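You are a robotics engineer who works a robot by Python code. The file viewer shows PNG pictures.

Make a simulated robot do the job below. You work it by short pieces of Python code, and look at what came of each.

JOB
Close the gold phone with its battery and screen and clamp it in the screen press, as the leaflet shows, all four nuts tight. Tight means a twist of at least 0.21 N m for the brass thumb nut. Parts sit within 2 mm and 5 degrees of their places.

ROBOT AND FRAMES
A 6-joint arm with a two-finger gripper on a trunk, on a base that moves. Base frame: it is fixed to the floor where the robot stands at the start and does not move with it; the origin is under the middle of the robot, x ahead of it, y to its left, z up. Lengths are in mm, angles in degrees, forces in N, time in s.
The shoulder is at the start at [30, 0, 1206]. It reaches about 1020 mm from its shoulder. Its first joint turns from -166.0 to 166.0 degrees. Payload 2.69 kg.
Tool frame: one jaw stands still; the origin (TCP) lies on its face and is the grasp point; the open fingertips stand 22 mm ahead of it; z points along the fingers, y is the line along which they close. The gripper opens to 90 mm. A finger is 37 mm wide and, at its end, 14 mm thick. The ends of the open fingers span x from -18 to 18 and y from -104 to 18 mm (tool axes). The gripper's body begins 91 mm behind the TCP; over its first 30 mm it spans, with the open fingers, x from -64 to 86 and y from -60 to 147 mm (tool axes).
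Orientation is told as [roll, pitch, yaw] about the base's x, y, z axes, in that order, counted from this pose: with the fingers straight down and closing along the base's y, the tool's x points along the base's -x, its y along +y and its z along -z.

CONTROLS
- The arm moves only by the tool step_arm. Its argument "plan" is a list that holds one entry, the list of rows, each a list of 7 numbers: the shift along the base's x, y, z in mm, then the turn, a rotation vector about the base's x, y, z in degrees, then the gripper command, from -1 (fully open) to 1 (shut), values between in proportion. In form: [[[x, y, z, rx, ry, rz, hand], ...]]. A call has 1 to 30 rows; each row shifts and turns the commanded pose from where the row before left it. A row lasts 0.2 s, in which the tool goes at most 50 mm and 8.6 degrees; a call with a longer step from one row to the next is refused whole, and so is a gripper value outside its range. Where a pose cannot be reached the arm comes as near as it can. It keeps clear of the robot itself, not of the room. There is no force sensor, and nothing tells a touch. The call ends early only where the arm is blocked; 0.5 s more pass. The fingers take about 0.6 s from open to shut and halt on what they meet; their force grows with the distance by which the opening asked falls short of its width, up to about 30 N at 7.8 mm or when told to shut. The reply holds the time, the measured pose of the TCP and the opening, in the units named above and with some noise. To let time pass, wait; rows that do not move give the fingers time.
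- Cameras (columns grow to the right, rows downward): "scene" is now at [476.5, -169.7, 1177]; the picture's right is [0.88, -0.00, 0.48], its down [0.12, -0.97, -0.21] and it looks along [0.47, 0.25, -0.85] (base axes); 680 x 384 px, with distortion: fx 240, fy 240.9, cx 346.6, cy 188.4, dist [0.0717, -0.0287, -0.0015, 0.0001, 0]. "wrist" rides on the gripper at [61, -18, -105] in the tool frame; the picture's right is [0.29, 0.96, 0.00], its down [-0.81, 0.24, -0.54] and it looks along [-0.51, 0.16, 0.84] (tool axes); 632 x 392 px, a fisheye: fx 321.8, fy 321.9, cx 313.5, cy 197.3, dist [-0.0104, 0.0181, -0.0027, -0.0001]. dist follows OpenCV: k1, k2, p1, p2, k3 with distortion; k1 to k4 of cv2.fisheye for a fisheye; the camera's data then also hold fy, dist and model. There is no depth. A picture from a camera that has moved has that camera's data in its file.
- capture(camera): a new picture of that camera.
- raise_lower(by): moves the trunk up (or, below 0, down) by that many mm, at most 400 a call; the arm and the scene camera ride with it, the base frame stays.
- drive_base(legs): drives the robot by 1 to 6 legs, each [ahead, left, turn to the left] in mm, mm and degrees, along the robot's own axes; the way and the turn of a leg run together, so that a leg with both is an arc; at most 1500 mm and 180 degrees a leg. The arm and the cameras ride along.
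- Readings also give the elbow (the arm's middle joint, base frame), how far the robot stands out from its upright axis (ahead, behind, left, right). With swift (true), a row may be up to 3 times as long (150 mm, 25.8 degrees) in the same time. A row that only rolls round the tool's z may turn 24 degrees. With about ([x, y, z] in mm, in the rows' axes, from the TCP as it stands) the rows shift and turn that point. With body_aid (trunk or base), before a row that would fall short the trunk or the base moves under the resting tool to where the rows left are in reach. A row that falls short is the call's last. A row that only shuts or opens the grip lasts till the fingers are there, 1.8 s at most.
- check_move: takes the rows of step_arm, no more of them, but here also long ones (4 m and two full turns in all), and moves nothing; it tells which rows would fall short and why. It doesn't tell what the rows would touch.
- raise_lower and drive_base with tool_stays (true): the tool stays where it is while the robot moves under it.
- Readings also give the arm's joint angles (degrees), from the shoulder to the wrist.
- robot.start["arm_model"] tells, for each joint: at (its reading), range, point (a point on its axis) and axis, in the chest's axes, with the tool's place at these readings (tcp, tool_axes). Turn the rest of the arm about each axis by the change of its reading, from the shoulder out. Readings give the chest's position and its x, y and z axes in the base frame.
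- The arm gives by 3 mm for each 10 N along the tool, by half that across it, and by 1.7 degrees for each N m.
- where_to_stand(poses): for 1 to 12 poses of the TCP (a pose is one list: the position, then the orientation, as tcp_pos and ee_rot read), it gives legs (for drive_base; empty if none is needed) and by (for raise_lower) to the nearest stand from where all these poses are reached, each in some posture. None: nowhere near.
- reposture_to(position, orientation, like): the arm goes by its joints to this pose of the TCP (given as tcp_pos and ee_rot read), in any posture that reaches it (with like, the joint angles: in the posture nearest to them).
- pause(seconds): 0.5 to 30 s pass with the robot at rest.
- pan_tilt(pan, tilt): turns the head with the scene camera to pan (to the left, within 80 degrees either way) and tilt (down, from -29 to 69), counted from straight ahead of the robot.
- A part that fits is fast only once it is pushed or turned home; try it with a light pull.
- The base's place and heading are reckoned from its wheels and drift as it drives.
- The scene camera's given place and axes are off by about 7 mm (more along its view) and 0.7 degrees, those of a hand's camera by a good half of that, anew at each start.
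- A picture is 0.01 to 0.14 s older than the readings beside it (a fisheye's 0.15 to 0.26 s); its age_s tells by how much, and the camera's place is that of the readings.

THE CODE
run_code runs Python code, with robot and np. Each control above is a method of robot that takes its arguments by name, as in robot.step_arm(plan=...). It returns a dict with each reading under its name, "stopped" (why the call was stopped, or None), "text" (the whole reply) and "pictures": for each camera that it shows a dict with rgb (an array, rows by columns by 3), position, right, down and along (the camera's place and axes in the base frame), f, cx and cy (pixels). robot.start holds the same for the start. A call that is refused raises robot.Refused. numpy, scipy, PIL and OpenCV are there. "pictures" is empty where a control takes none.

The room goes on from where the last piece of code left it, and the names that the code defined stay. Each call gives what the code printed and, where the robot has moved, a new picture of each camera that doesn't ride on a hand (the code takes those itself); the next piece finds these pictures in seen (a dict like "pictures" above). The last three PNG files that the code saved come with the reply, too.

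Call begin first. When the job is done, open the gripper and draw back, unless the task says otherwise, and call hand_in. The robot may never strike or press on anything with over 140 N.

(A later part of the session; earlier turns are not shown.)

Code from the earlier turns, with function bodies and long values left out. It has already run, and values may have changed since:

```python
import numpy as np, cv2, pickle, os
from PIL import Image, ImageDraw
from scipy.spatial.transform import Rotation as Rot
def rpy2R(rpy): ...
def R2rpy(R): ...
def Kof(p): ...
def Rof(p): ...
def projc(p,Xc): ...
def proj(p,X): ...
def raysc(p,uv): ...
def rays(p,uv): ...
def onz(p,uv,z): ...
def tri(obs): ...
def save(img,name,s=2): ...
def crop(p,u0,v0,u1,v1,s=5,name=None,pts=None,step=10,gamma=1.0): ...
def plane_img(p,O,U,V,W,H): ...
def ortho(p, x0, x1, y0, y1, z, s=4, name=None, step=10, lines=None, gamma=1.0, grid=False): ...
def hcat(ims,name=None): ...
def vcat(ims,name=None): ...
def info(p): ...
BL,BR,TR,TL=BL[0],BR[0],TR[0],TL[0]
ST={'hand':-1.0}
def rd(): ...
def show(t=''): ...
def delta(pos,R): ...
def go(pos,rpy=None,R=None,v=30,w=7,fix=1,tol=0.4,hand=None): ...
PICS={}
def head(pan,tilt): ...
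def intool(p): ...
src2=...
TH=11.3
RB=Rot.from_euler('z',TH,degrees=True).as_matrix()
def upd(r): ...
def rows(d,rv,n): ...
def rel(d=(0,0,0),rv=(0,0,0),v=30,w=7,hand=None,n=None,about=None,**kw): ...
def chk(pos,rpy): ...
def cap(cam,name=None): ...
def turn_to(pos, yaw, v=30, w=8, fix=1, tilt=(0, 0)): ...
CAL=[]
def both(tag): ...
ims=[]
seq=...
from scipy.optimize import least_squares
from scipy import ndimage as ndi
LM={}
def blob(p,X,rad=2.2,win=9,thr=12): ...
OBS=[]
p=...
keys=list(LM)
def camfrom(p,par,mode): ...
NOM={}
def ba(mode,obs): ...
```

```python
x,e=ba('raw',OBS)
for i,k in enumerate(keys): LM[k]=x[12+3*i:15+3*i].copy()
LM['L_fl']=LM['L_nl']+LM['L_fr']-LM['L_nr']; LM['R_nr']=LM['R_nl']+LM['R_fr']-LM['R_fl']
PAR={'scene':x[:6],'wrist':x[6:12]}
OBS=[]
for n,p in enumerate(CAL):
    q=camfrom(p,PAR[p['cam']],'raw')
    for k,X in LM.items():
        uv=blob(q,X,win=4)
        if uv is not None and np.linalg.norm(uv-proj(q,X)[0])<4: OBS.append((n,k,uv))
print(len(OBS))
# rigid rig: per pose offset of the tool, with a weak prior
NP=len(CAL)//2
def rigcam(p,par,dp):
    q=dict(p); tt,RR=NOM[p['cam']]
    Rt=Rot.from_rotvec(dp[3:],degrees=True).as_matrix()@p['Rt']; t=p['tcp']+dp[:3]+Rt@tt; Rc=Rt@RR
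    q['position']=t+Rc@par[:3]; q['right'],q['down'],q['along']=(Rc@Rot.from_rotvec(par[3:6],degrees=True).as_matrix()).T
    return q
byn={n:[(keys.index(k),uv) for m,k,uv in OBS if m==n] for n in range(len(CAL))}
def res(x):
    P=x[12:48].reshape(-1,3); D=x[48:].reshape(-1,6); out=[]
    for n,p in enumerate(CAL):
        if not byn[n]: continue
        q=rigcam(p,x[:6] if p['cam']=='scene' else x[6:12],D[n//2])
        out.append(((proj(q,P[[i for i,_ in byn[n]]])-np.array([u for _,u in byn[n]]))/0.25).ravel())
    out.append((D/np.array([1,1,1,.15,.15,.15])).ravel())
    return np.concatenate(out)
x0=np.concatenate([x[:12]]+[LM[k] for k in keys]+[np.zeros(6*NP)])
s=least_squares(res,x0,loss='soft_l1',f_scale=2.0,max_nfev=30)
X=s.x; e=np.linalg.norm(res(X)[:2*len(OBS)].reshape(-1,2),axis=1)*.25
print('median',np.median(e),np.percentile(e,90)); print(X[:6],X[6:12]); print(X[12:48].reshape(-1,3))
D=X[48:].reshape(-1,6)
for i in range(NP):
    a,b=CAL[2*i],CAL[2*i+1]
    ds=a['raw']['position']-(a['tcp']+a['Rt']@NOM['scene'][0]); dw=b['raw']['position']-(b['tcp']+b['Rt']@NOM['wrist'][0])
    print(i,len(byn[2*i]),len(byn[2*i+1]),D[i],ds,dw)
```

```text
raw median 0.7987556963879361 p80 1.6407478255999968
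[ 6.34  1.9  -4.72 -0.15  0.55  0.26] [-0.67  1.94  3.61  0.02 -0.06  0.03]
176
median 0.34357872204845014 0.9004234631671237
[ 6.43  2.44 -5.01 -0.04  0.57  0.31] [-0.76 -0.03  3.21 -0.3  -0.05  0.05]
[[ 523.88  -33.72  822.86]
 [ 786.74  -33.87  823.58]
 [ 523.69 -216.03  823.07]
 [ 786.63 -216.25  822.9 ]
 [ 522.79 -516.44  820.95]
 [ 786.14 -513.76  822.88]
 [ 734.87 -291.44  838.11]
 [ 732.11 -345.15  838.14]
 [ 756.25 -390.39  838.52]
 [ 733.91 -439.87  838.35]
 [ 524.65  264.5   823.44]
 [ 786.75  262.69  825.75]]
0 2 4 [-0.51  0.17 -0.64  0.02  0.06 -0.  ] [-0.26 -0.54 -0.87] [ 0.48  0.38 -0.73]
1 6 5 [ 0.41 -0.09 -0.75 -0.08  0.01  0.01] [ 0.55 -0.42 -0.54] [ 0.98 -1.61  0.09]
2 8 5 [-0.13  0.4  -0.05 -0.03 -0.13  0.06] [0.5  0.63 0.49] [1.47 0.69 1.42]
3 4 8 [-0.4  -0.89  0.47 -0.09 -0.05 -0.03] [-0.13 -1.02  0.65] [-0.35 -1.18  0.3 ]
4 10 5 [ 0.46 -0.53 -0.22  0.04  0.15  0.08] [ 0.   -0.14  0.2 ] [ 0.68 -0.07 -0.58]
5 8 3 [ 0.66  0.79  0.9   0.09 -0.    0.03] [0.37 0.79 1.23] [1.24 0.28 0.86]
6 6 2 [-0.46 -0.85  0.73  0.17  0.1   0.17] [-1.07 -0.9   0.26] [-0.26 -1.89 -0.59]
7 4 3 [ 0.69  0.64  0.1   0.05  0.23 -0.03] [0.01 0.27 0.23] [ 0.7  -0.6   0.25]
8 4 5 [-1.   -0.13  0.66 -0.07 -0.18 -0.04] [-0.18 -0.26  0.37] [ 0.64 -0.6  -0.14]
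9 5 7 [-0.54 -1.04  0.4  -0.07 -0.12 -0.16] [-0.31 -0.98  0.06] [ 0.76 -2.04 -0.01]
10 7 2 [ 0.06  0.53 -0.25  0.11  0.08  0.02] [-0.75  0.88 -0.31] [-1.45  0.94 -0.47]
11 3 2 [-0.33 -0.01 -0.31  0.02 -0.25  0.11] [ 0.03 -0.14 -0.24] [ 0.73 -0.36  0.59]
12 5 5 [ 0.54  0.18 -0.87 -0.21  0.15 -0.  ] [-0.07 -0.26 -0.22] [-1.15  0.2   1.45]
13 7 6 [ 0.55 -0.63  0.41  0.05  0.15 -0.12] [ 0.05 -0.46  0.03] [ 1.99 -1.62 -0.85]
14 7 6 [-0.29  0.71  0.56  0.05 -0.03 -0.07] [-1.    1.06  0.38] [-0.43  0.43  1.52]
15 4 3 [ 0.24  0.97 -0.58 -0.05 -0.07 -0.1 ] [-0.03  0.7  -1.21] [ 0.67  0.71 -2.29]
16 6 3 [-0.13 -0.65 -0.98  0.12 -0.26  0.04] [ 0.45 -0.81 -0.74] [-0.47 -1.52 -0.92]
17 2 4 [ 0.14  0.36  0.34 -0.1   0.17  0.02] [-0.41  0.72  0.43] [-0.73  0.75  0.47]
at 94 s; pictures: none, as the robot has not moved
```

```python
PAR={'scene':X[:6].copy(),'wrist':X[6:12].copy()}
for i,k in enumerate(keys): LM[k]=X[12+3*i:15+3*i].copy()
def fixcam(p):
    q=camfrom(p,PAR[p['cam']],'tcp' if p['cam']=='wrist' else 'raw')
    for k in('position','right','down','along'): p[k]=q[k]
for p in CAL: fixcam(p)
go([660,-50,1000],[0,0,0]); head(-60,0)
LP=[]
for pos in [(690,-60,965),(705,-260,965),(705,-330,950),(650,-60,910),(660,-260,910)]:
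    go(pos,[0,0,0],fix=0); p=cap('scene'); LP.append(p); print(p['position'],p['along'])
TLb,BLb,BRb,TRb=[RB.T@a+np.array([8,0,4]) for a in (TL,BL,BR,TR)]
save(np.rot90(LP[0]['rgb']),'a.png',2); save(np.rot90(LP[1]['rgb']),'b.png',2); save(np.rot90(LP[2]['rgb']),'c.png',2)
```

```text
[ 776.02   52.82 1085.  ] [ 0.87 -0.01 -0.5 ]
[ 786.47 -149.4  1091.15] [ 0.87  0.01 -0.49]
[ 789.15 -216.51 1069.88] [ 0.87 -0.   -0.49]
[ 731.85   54.35 1030.08] [ 0.87  0.   -0.49]
[ 748.64 -148.9  1029.17] [ 0.87 -0.   -0.49]
at 107 s; pictures: scene, a.png, b.png, c.png
```

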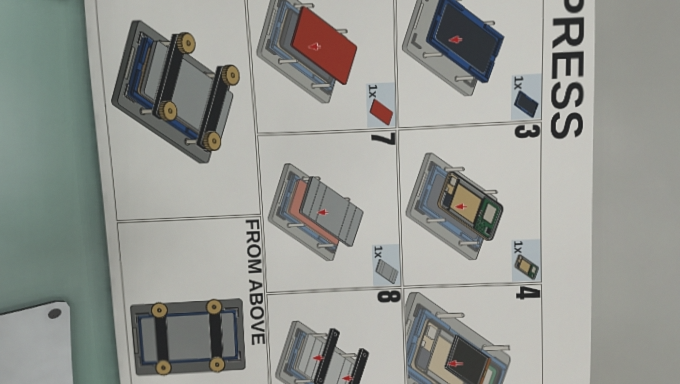

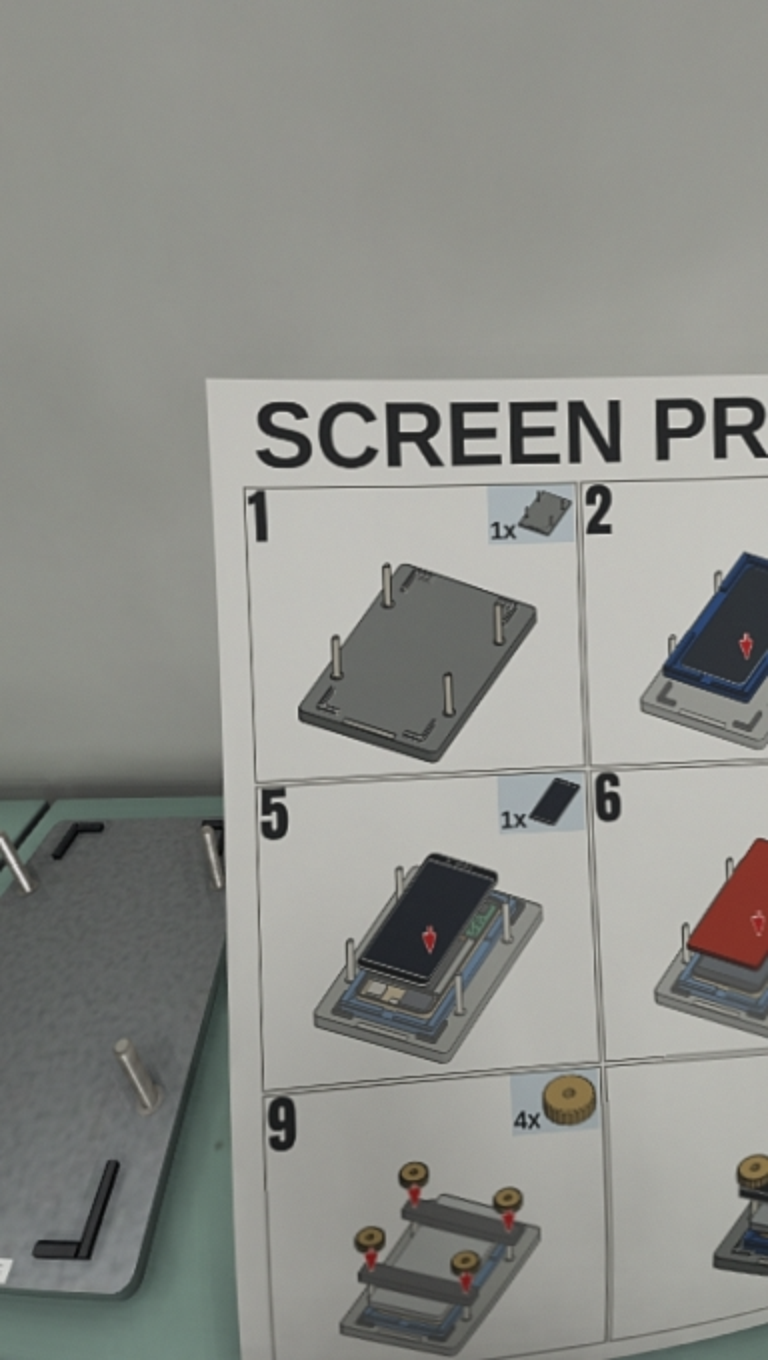

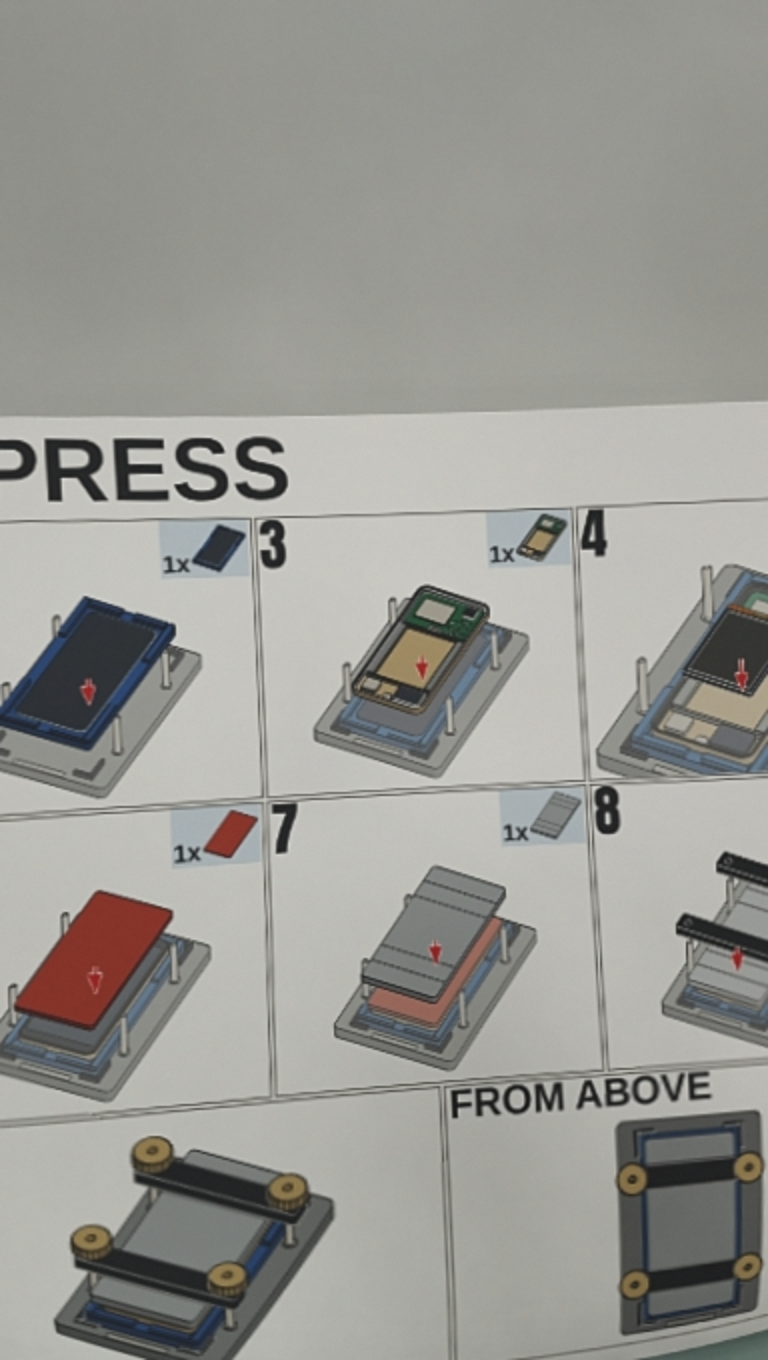

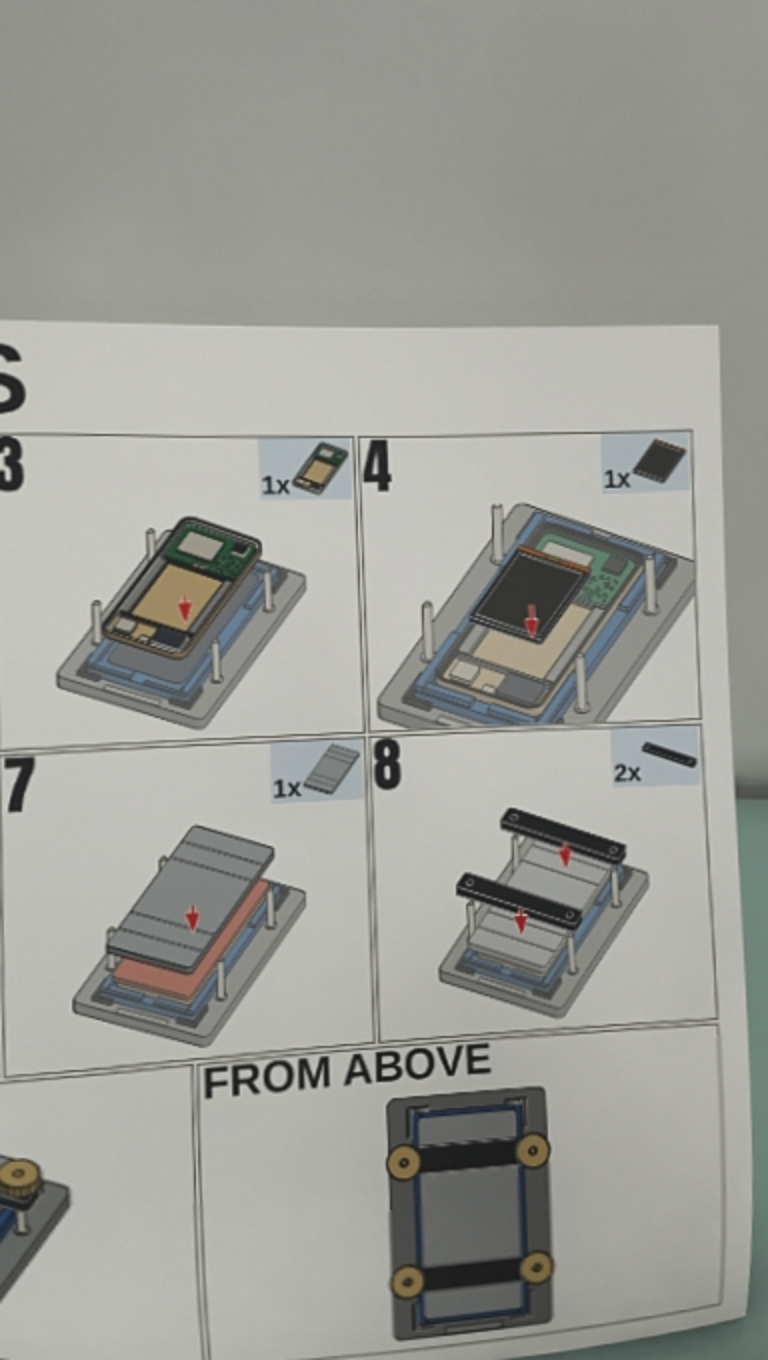

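```python
go([700,-260,980],[0,0,0],fix=0)
go([738,-340,935],[0,0,0],fix=0); pa=cap('scene'); print(pa['position'])
go([720,-130,940],[0,0,0],fix=0); pb=cap('scene'); print(pb['position'])
go([660,-130,1000],[0,0,0],fix=0)
a=Image.fromarray(np.rot90(pa['rgb'])).crop((40,200,384,520)).resize((1032,960),Image.BICUBIC); a.save('a.png')
b=Image.fromarray(np.rot90(pb['rgb'])).crop((20,200,364,520)).resize((1032,960),Image.BICUBIC); b.save('b.png')
crop(np.rot90(LP[4]['rgb']),0,410,384,580,s=3,name='c.png')
```

```text
[ 819.05 -226.62 1058.16]
[ 804.46  -18.1  1062.87]
at 112 s; pictures: scene, a.png, b.png, c.png
```

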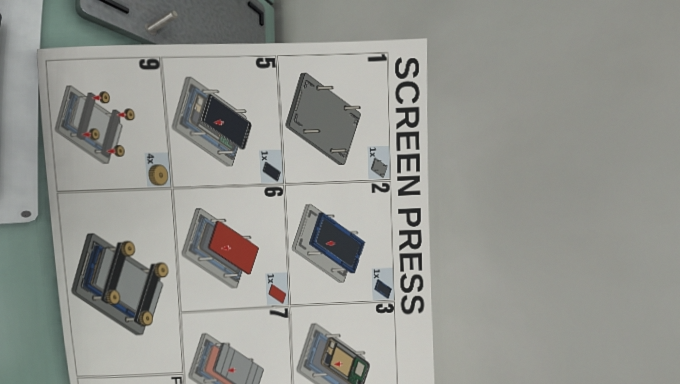

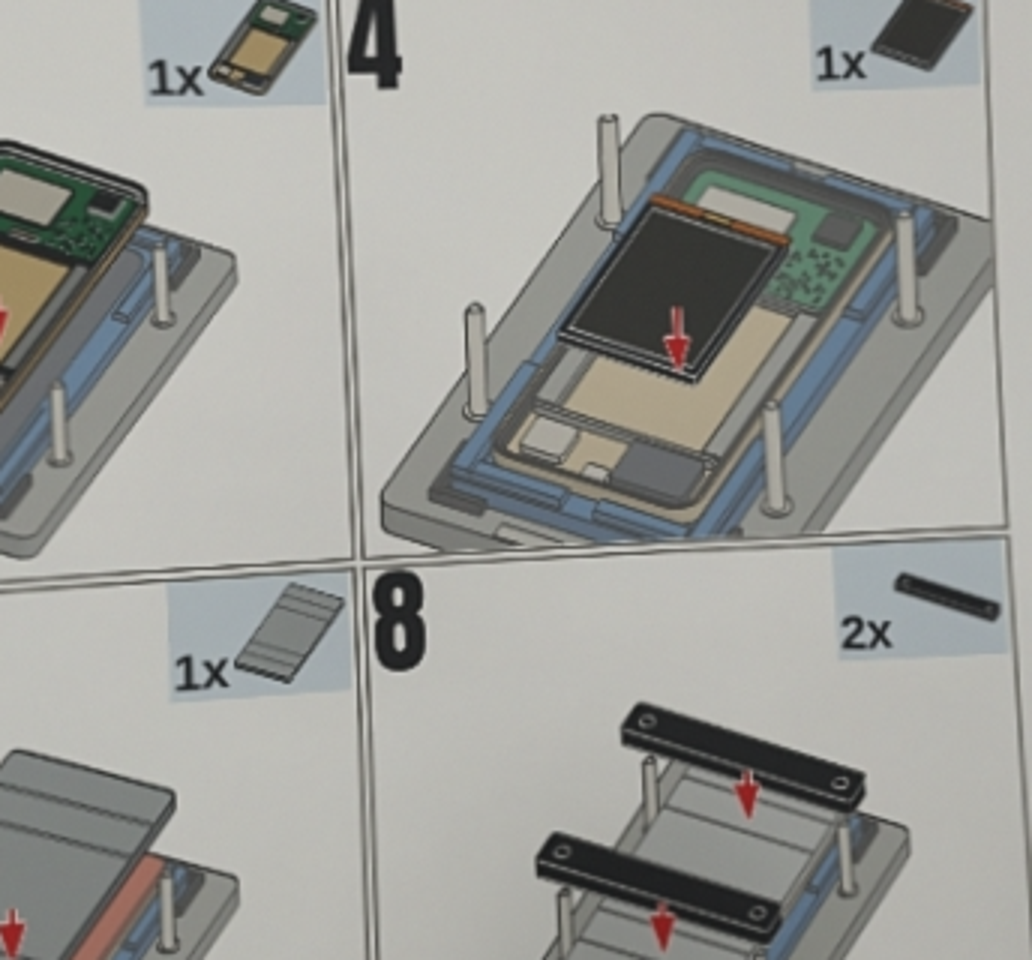

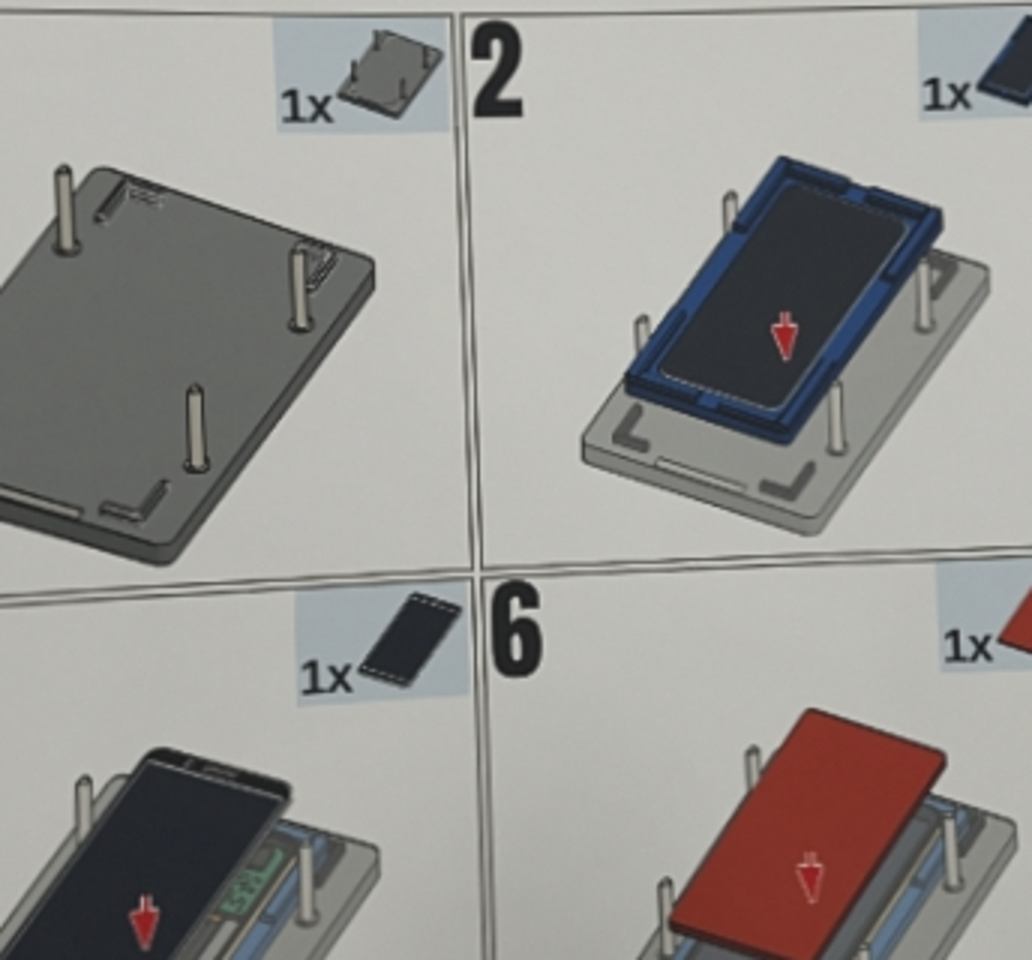

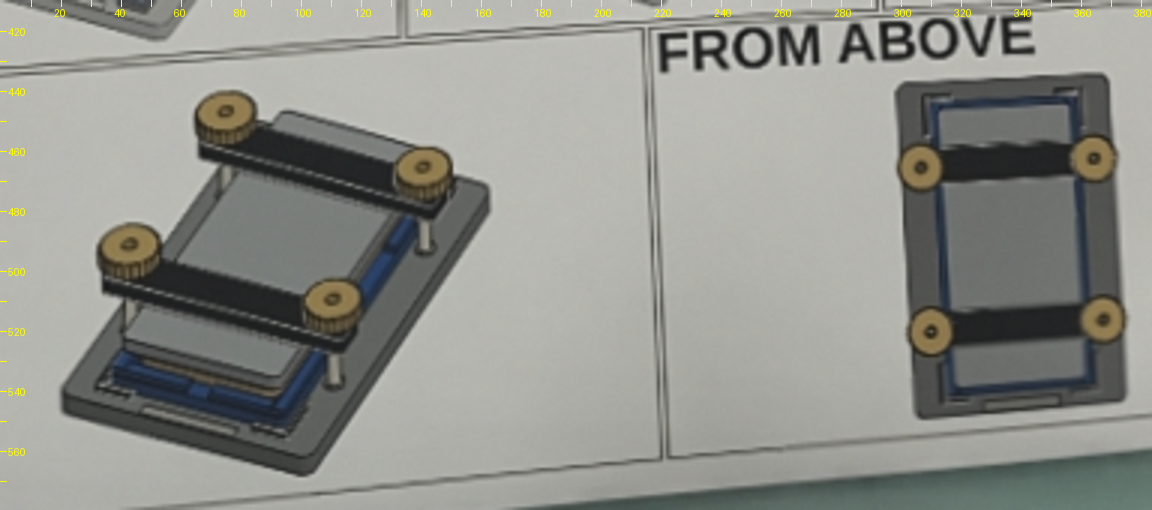

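```python
head(0,10)
TOP={}
for name,pos in [('scr',(610,140,900)),('mould',(660,-10,900)),('bat',(580,-70,900)),('gap',(650,-190,900)),('phone',(620,-330,900)),('plate',(620,-410,900)),('pad',(620,-510,900)),('nuts',(720,-440,900))]:
    go(pos,[0,0,0],fix=0); TOP[name]=both('t_'+name)
go([650,-300,960],[0,0,0],fix=0)
ims=[Image.fromarray(TOP[k][0]['rgb']) for k in TOP]
vcat([hcat(ims[i:i+2]) for i in range(0,len(ims),2)],'a.png')
```

```text
t_scr [611.8  139.02 899.5 ] [-0.1  0.1 -0. ] [-27.4, 39.8, 0.0, 126.2, 0.2, 14.0, 27.1] | S [ -5.85  96.04 -67.33] W [  59.2   -18.71 -103.61] [-28.06 -20.92  71.2 ]
t_mould [656.79 -10.91 901.8 ] [-0.   0.1 -0. ] [-5.9, 39.4, 0.0, 126.1, 0.2, 14.4, 5.5] | S [ -6.71  95.37 -67.76] W [  59.2   -18.71 -103.61] [-28.06 -20.92  71.2 ]
t_bat [580.75 -70.46 898.3 ] [ 0.1 -0.4  0. ] [2.5, 36.6, 0.0, 139.3, 1.5, 3.6, -4.1] | S [ -6.24  97.01 -67.19] W [  59.2   -18.71 -103.61] [-28.06 -20.92  71.2 ]
t_gap [ 649.86 -189.    899.7 ] [-0.2  0.2  0.1] [17.8, 40.4, 0.0, 123.8, -0.6, 15.9, -17.3] | S [ -7.62  96.29 -68.2 ] W [  59.2   -18.71 -103.61] [-28.06 -20.92  71.2 ]
t_phone [ 622.61 -329.48  901.3 ] [0.3 0.3 0.1] [35.5, 42.5, 0.0, 117.1, 0.3, 20.4, -36.0] | S [ -4.99  96.03 -66.96] W [  59.2   -18.71 -103.61] [-28.06 -20.92  71.2 ]
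t_plate [ 620.07 -410.56  897.6 ] [-0.1 -0.1 -0.1] [42.8, 46.2, 0.0, 107.9, 0.1, 25.5, -42.7] | S [ -6.8   96.46 -67.93] W [  59.2   -18.71 -103.61] [-28.06 -20.92  71.2 ]
t_pad [ 619.05 -510.09  899.8 ] [ 0.  -0.1 -0.2] [49.9, 51.8, 0.0, 93.2, 0.1, 34.7, -49.9] | S [ -6.73  96.57 -68.36] W [  59.2   -18.71 -103.61] [-28.06 -20.92  71.2 ]
t_nuts [ 719.88 -437.23  901.9 ] [-0.2 -0.3  0.4] [38.4, 53.7, 0.0, 88.6, 0.2, 37.2, -38.9] | S [ -5.97  95.6  -67.5 ] W [  59.2   -18.71 -103.61] [-28.06 -20.92  71.2 ]
at 135 s; pictures: scene, a.png
```

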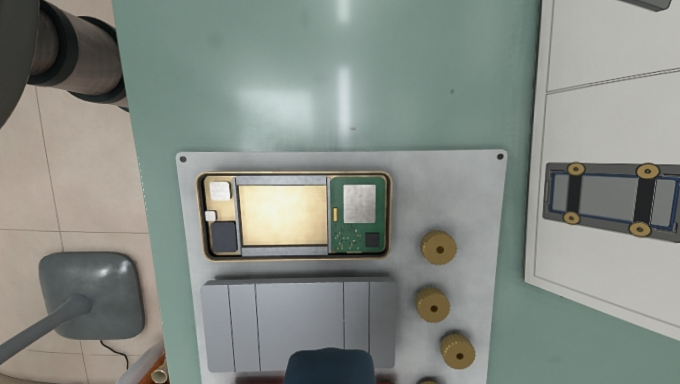

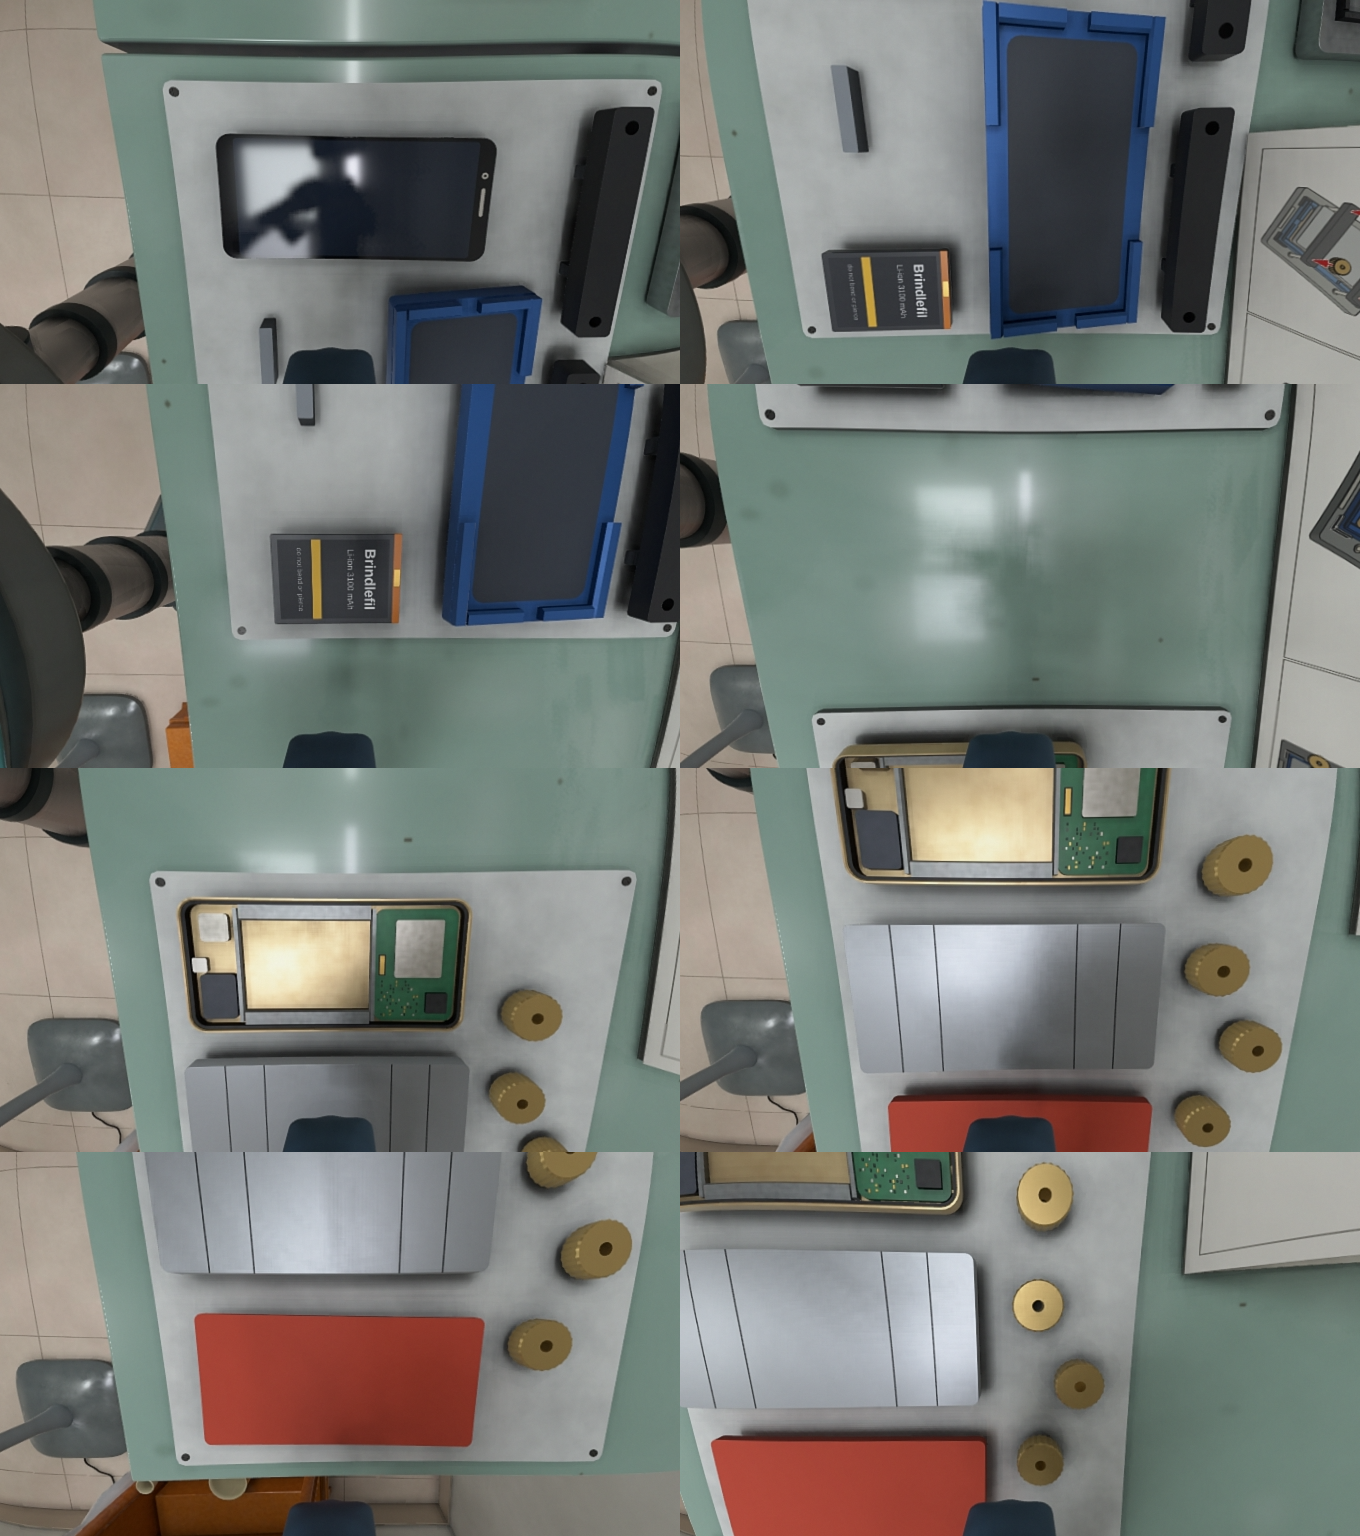

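```python
go([650,-100,1000],[0,0,0],fix=0)
r=upd(robot.raise_lower(by=-150,tool_stays=True)); print(r['text'])
rel(hand=0,n=3)
go([700,220,1000],[0,0,45]); head(-20,0); PB=[both('pb0')]
print(chk([820,270,960],[0,0,45]))
go([800,270,980],[0,0,60]); head(-10,15); PB.append(both('pb1'))
vcat([hcat([Image.fromarray(a['rgb']),Image.fromarray(b['rgb'])]) for a,b in PB],'a.png')
```

```text
time_s: 140.2
tcp_pos: [657.8, 31.8, 1002.1]
ee_rot: [0.0, 0.2, 11.0]
width: 90.0
joint angles: [5.8, 9.0, 0.0, 120.8, 0.0, 50.2, -5.6]
elbow: [343.3, 0.0, 1448.8]
trunk travel left (down, up): [-125.0, 415.0]
robot x, y, heading: [213.9, -11.3, 10.9]
stands out: [498.0, 270.0, 270.0, 270.0]
chest position: [215.9, -14.1, 1056.4]
chest axes: [[0.9808, 0.1951, -0.0021], [-0.1951, 0.9808, 0.0002], [0.0021, 0.0002, 1.0]]
head pan, tilt: [0.0, 9.9]
pb0 [700.33 220.24 999.  ] [ 0.2  0.4 45.3] [-30.6, 24.1, 0.0, 98.9, 0.2, 57.2, -14.8] | S [-37.75 112.19 -78.66] W [  59.2   -18.71 -103.61] [-28.06 -20.92  71.2 ]
every row is in reach
pb1 [800.54 270.07 979.3 ] [-0.1 -0.2 60.2] [-30.0, 39.8, 0.0, 75.1, 0.0, 64.7, -30.1] | S [-23.83  87.68 -70.3 ] W [  59.2   -18.71 -103.61] [-28.06 -20.92  71.2 ]
at 151 s; pictures: scene, a.png
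```

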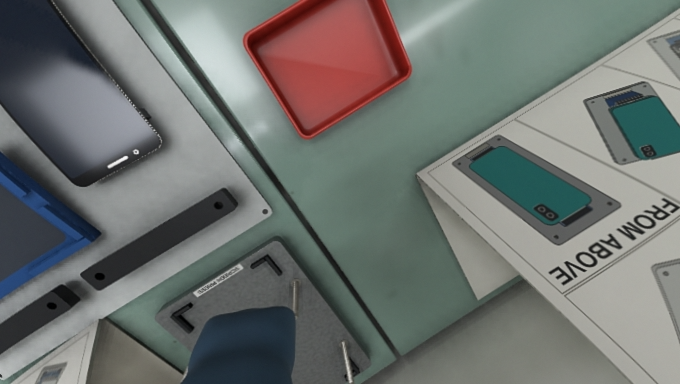

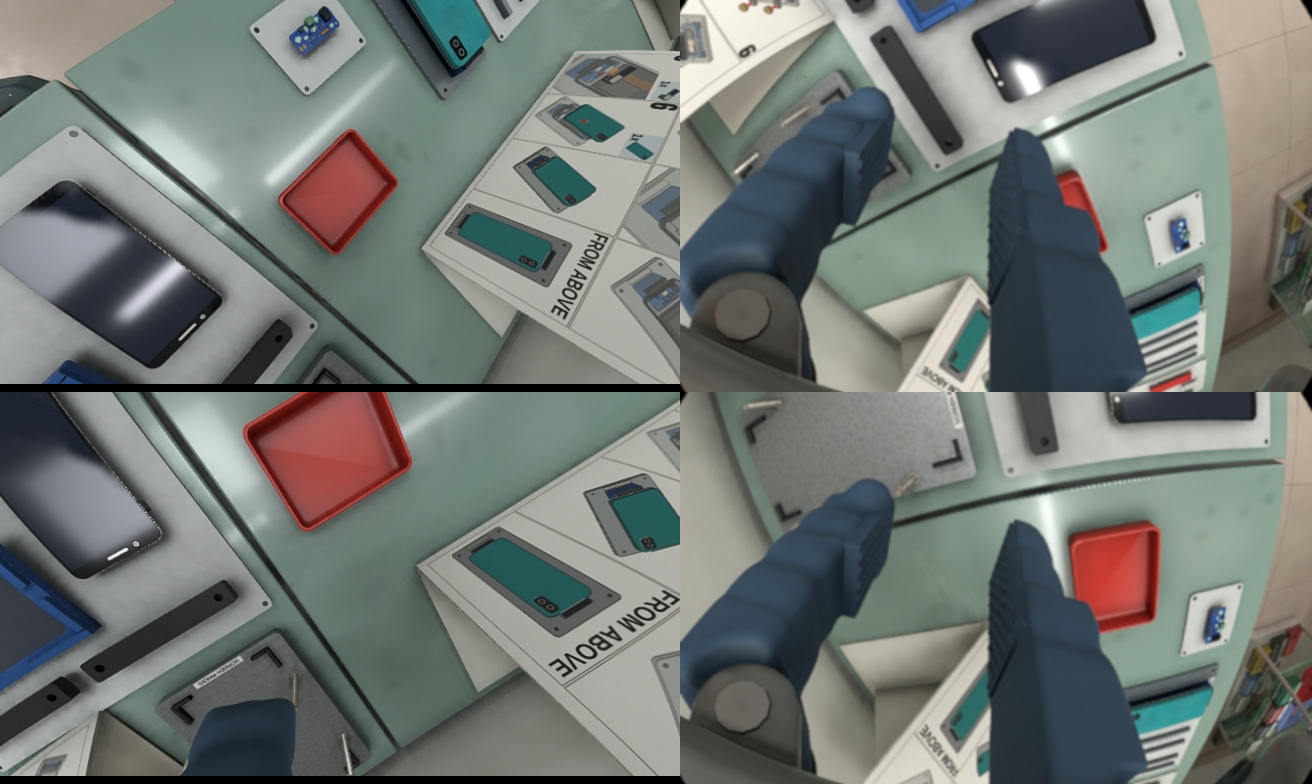

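```python
go([680,-120,1000],[0,0,0],fix=0)
head(-55,25)
GR=[]
for h in [-1,-0.6,-0.2,0.4,0.85,1]:
    rel(hand=h,n=4); a=cap('scene'); b=cap('wrist'); GR.append((a,b)); print(h,ST['w'],ST['pos'])
print(intool(a))
ims=[Image.fromarray(b['rgb']).crop((0,0,460,392)) for a,b in GR]
vcat([hcat(ims[:3]),hcat(ims[3:])],'a.png')
ims=[Image.fromarray(a['rgb']).crop((0,0,460,384)) for a,b in GR]
vcat([hcat(ims[:3]),hcat(ims[3:])],'b.png')
```

```text
-1 90.0 [ 680.52 -119.77  999.6 ]
-0.6 72.0 [ 680.58 -119.98  999.5 ]
-0.2 53.6 [ 680.41 -120.36 1001.  ]
0.4 26.9 [ 680.45 -120.67 1000.8 ]
0.85 5.9 [ 680.5  -120.89 1000.7 ]
1 0.0 [ 680.64 -120.2  1000.5 ]
(array([ -81.33,   72.27, -114.94]), array([[-0.56,  0.35, -0.75],
       [-0.  , -0.91, -0.42],
       [-0.83, -0.24,  0.51]]))
at 165 s; pictures: scene, a.png, b.png
```

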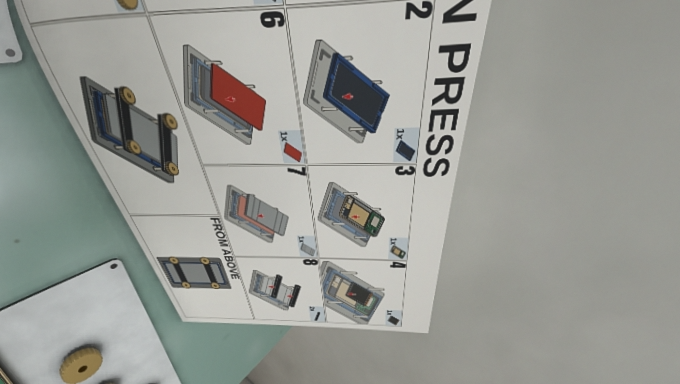

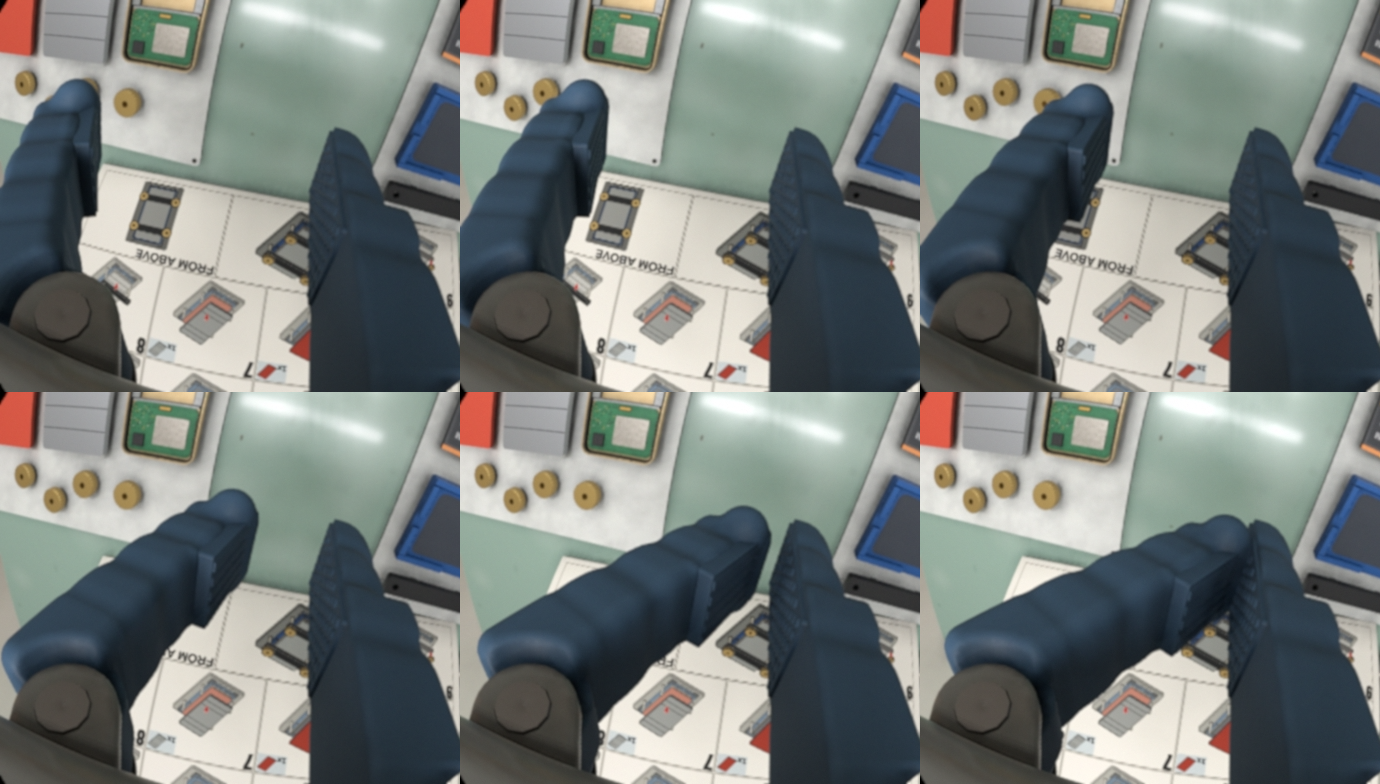

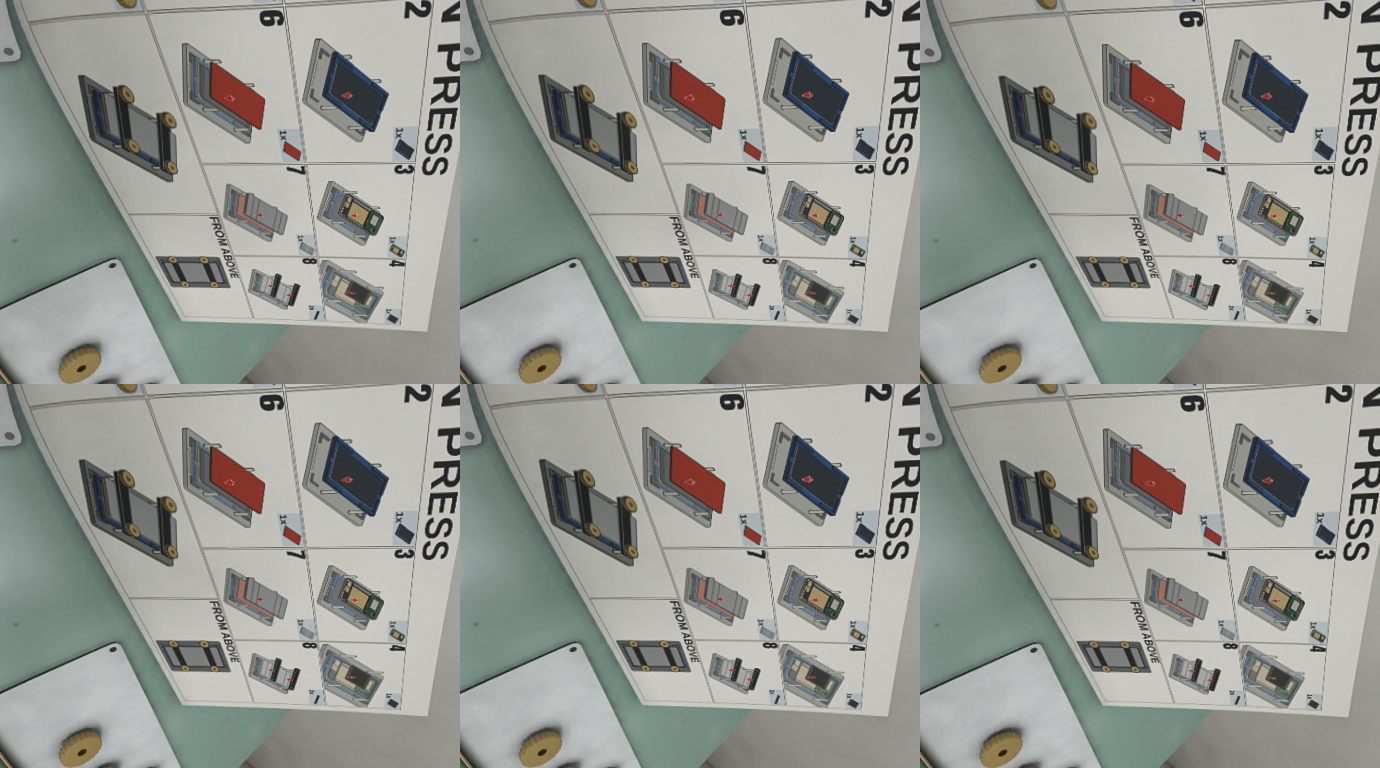

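```python
def toolcam(p):
    q=dict(p); t,Rc=intool(p); q['position']=t; q['right'],q['down'],q['along']=Rc.T; return q
def sideview(p,x,y0=-120,y1=40,z0=-110,z1=50,s=4,gamma=0.55):
    q=toolcam(p)
    img=plane_img(q,[x,y0,z0],[0,1/s,0],[0,0,1/s],int((y1-y0)*s),int((z1-z0)*s))
    im=Image.fromarray((255*(img/255.)**gamma).astype(np.uint8)); d=ImageDraw.Draw(im)
    for y in range(y0,y1+1,10):
        for z in range(z0,z1+1,10):
            u=(y-y0)*s; v=(z-z0)*s; d.rectangle([u-1,v-1,u,v],fill=(255,0,255) if y and z else (255,255,0))
        if y%20==0: d.text(((y-y0)*s,2),str(y),fill=(255,255,0))
    for z in range(z0,z1+1,10):
        if z%20==0: d.text((2,(z-z0)*s),str(z),fill=(255,255,0))
    return im
ims=[sideview(GR[i][1],16) for i in (0,2,3,5)]
vcat([hcat(ims[:2]),hcat(ims[2:])],'a.png')
head(0,25)
p=cap('scene'); FS=p
q=toolcam(p); print(q['position'])
pts=proj(q,[[x,y,z] for x in(-18,0,18) for y in (0,14) for z in (0,22)])
crop(p,230,170,430,384,s=4,name='b.png',pts=pts,gamma=0.6)
```

```text
[ -6.96  72.43 -69.62]
at 166 s; pictures: scene, a.png, b.png
```

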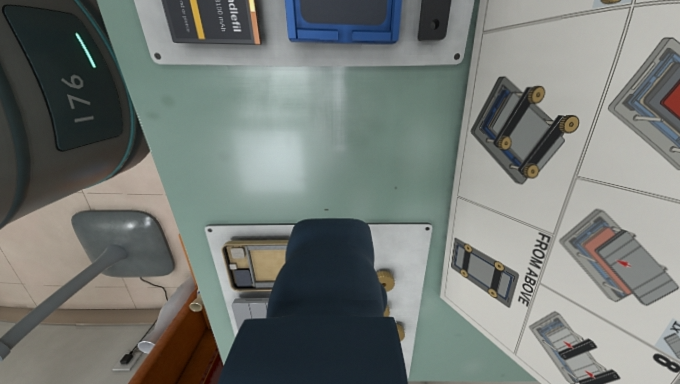

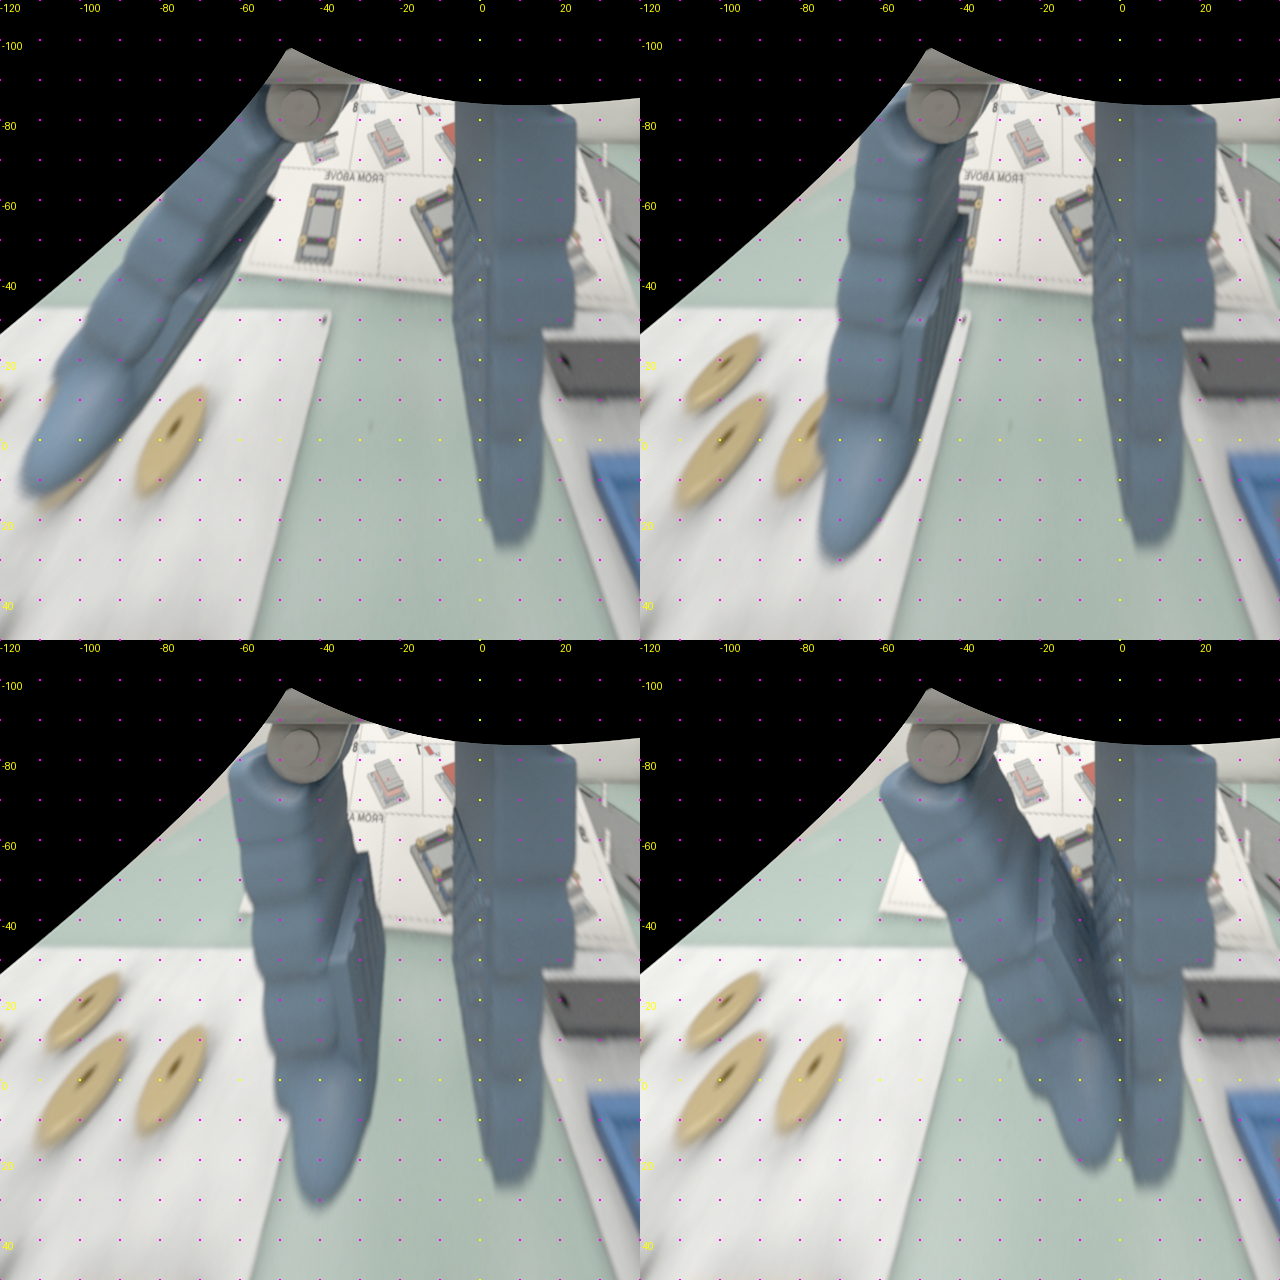

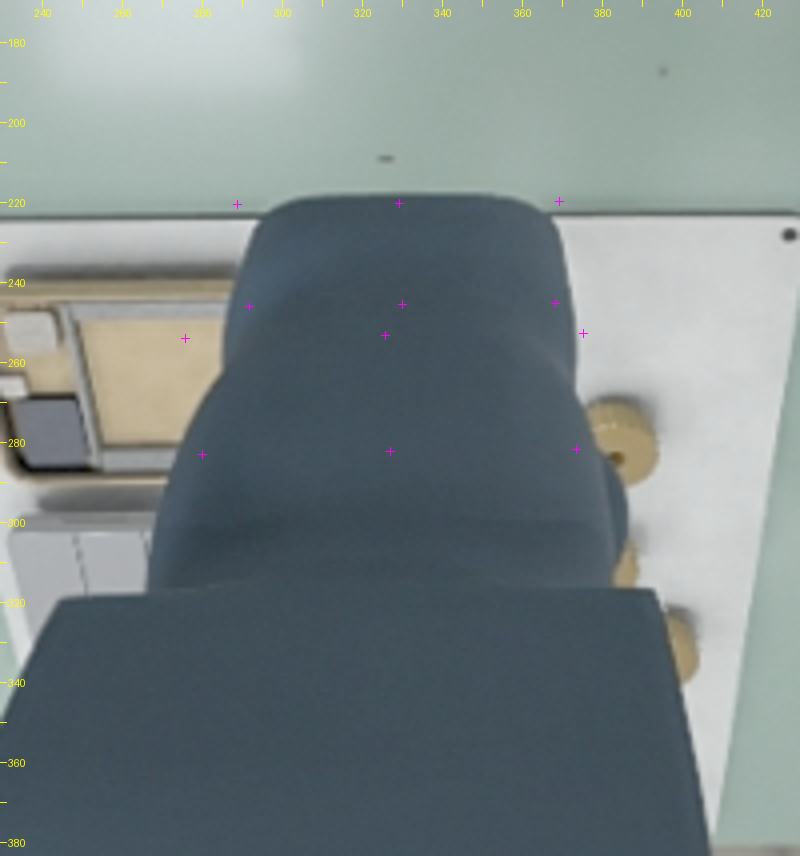

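```python
ortho(PICS['sc6'],510,800,-45,280,835,s=3.2,name='a.png',grid=True,gamma=0.7)
ortho(PICS['sc4'],510,800,-525,-205,835,s=3.2,name='b.png',grid=True,gamma=0.8)
```

```text
at 166 s; pictures: a.png, b.png
```

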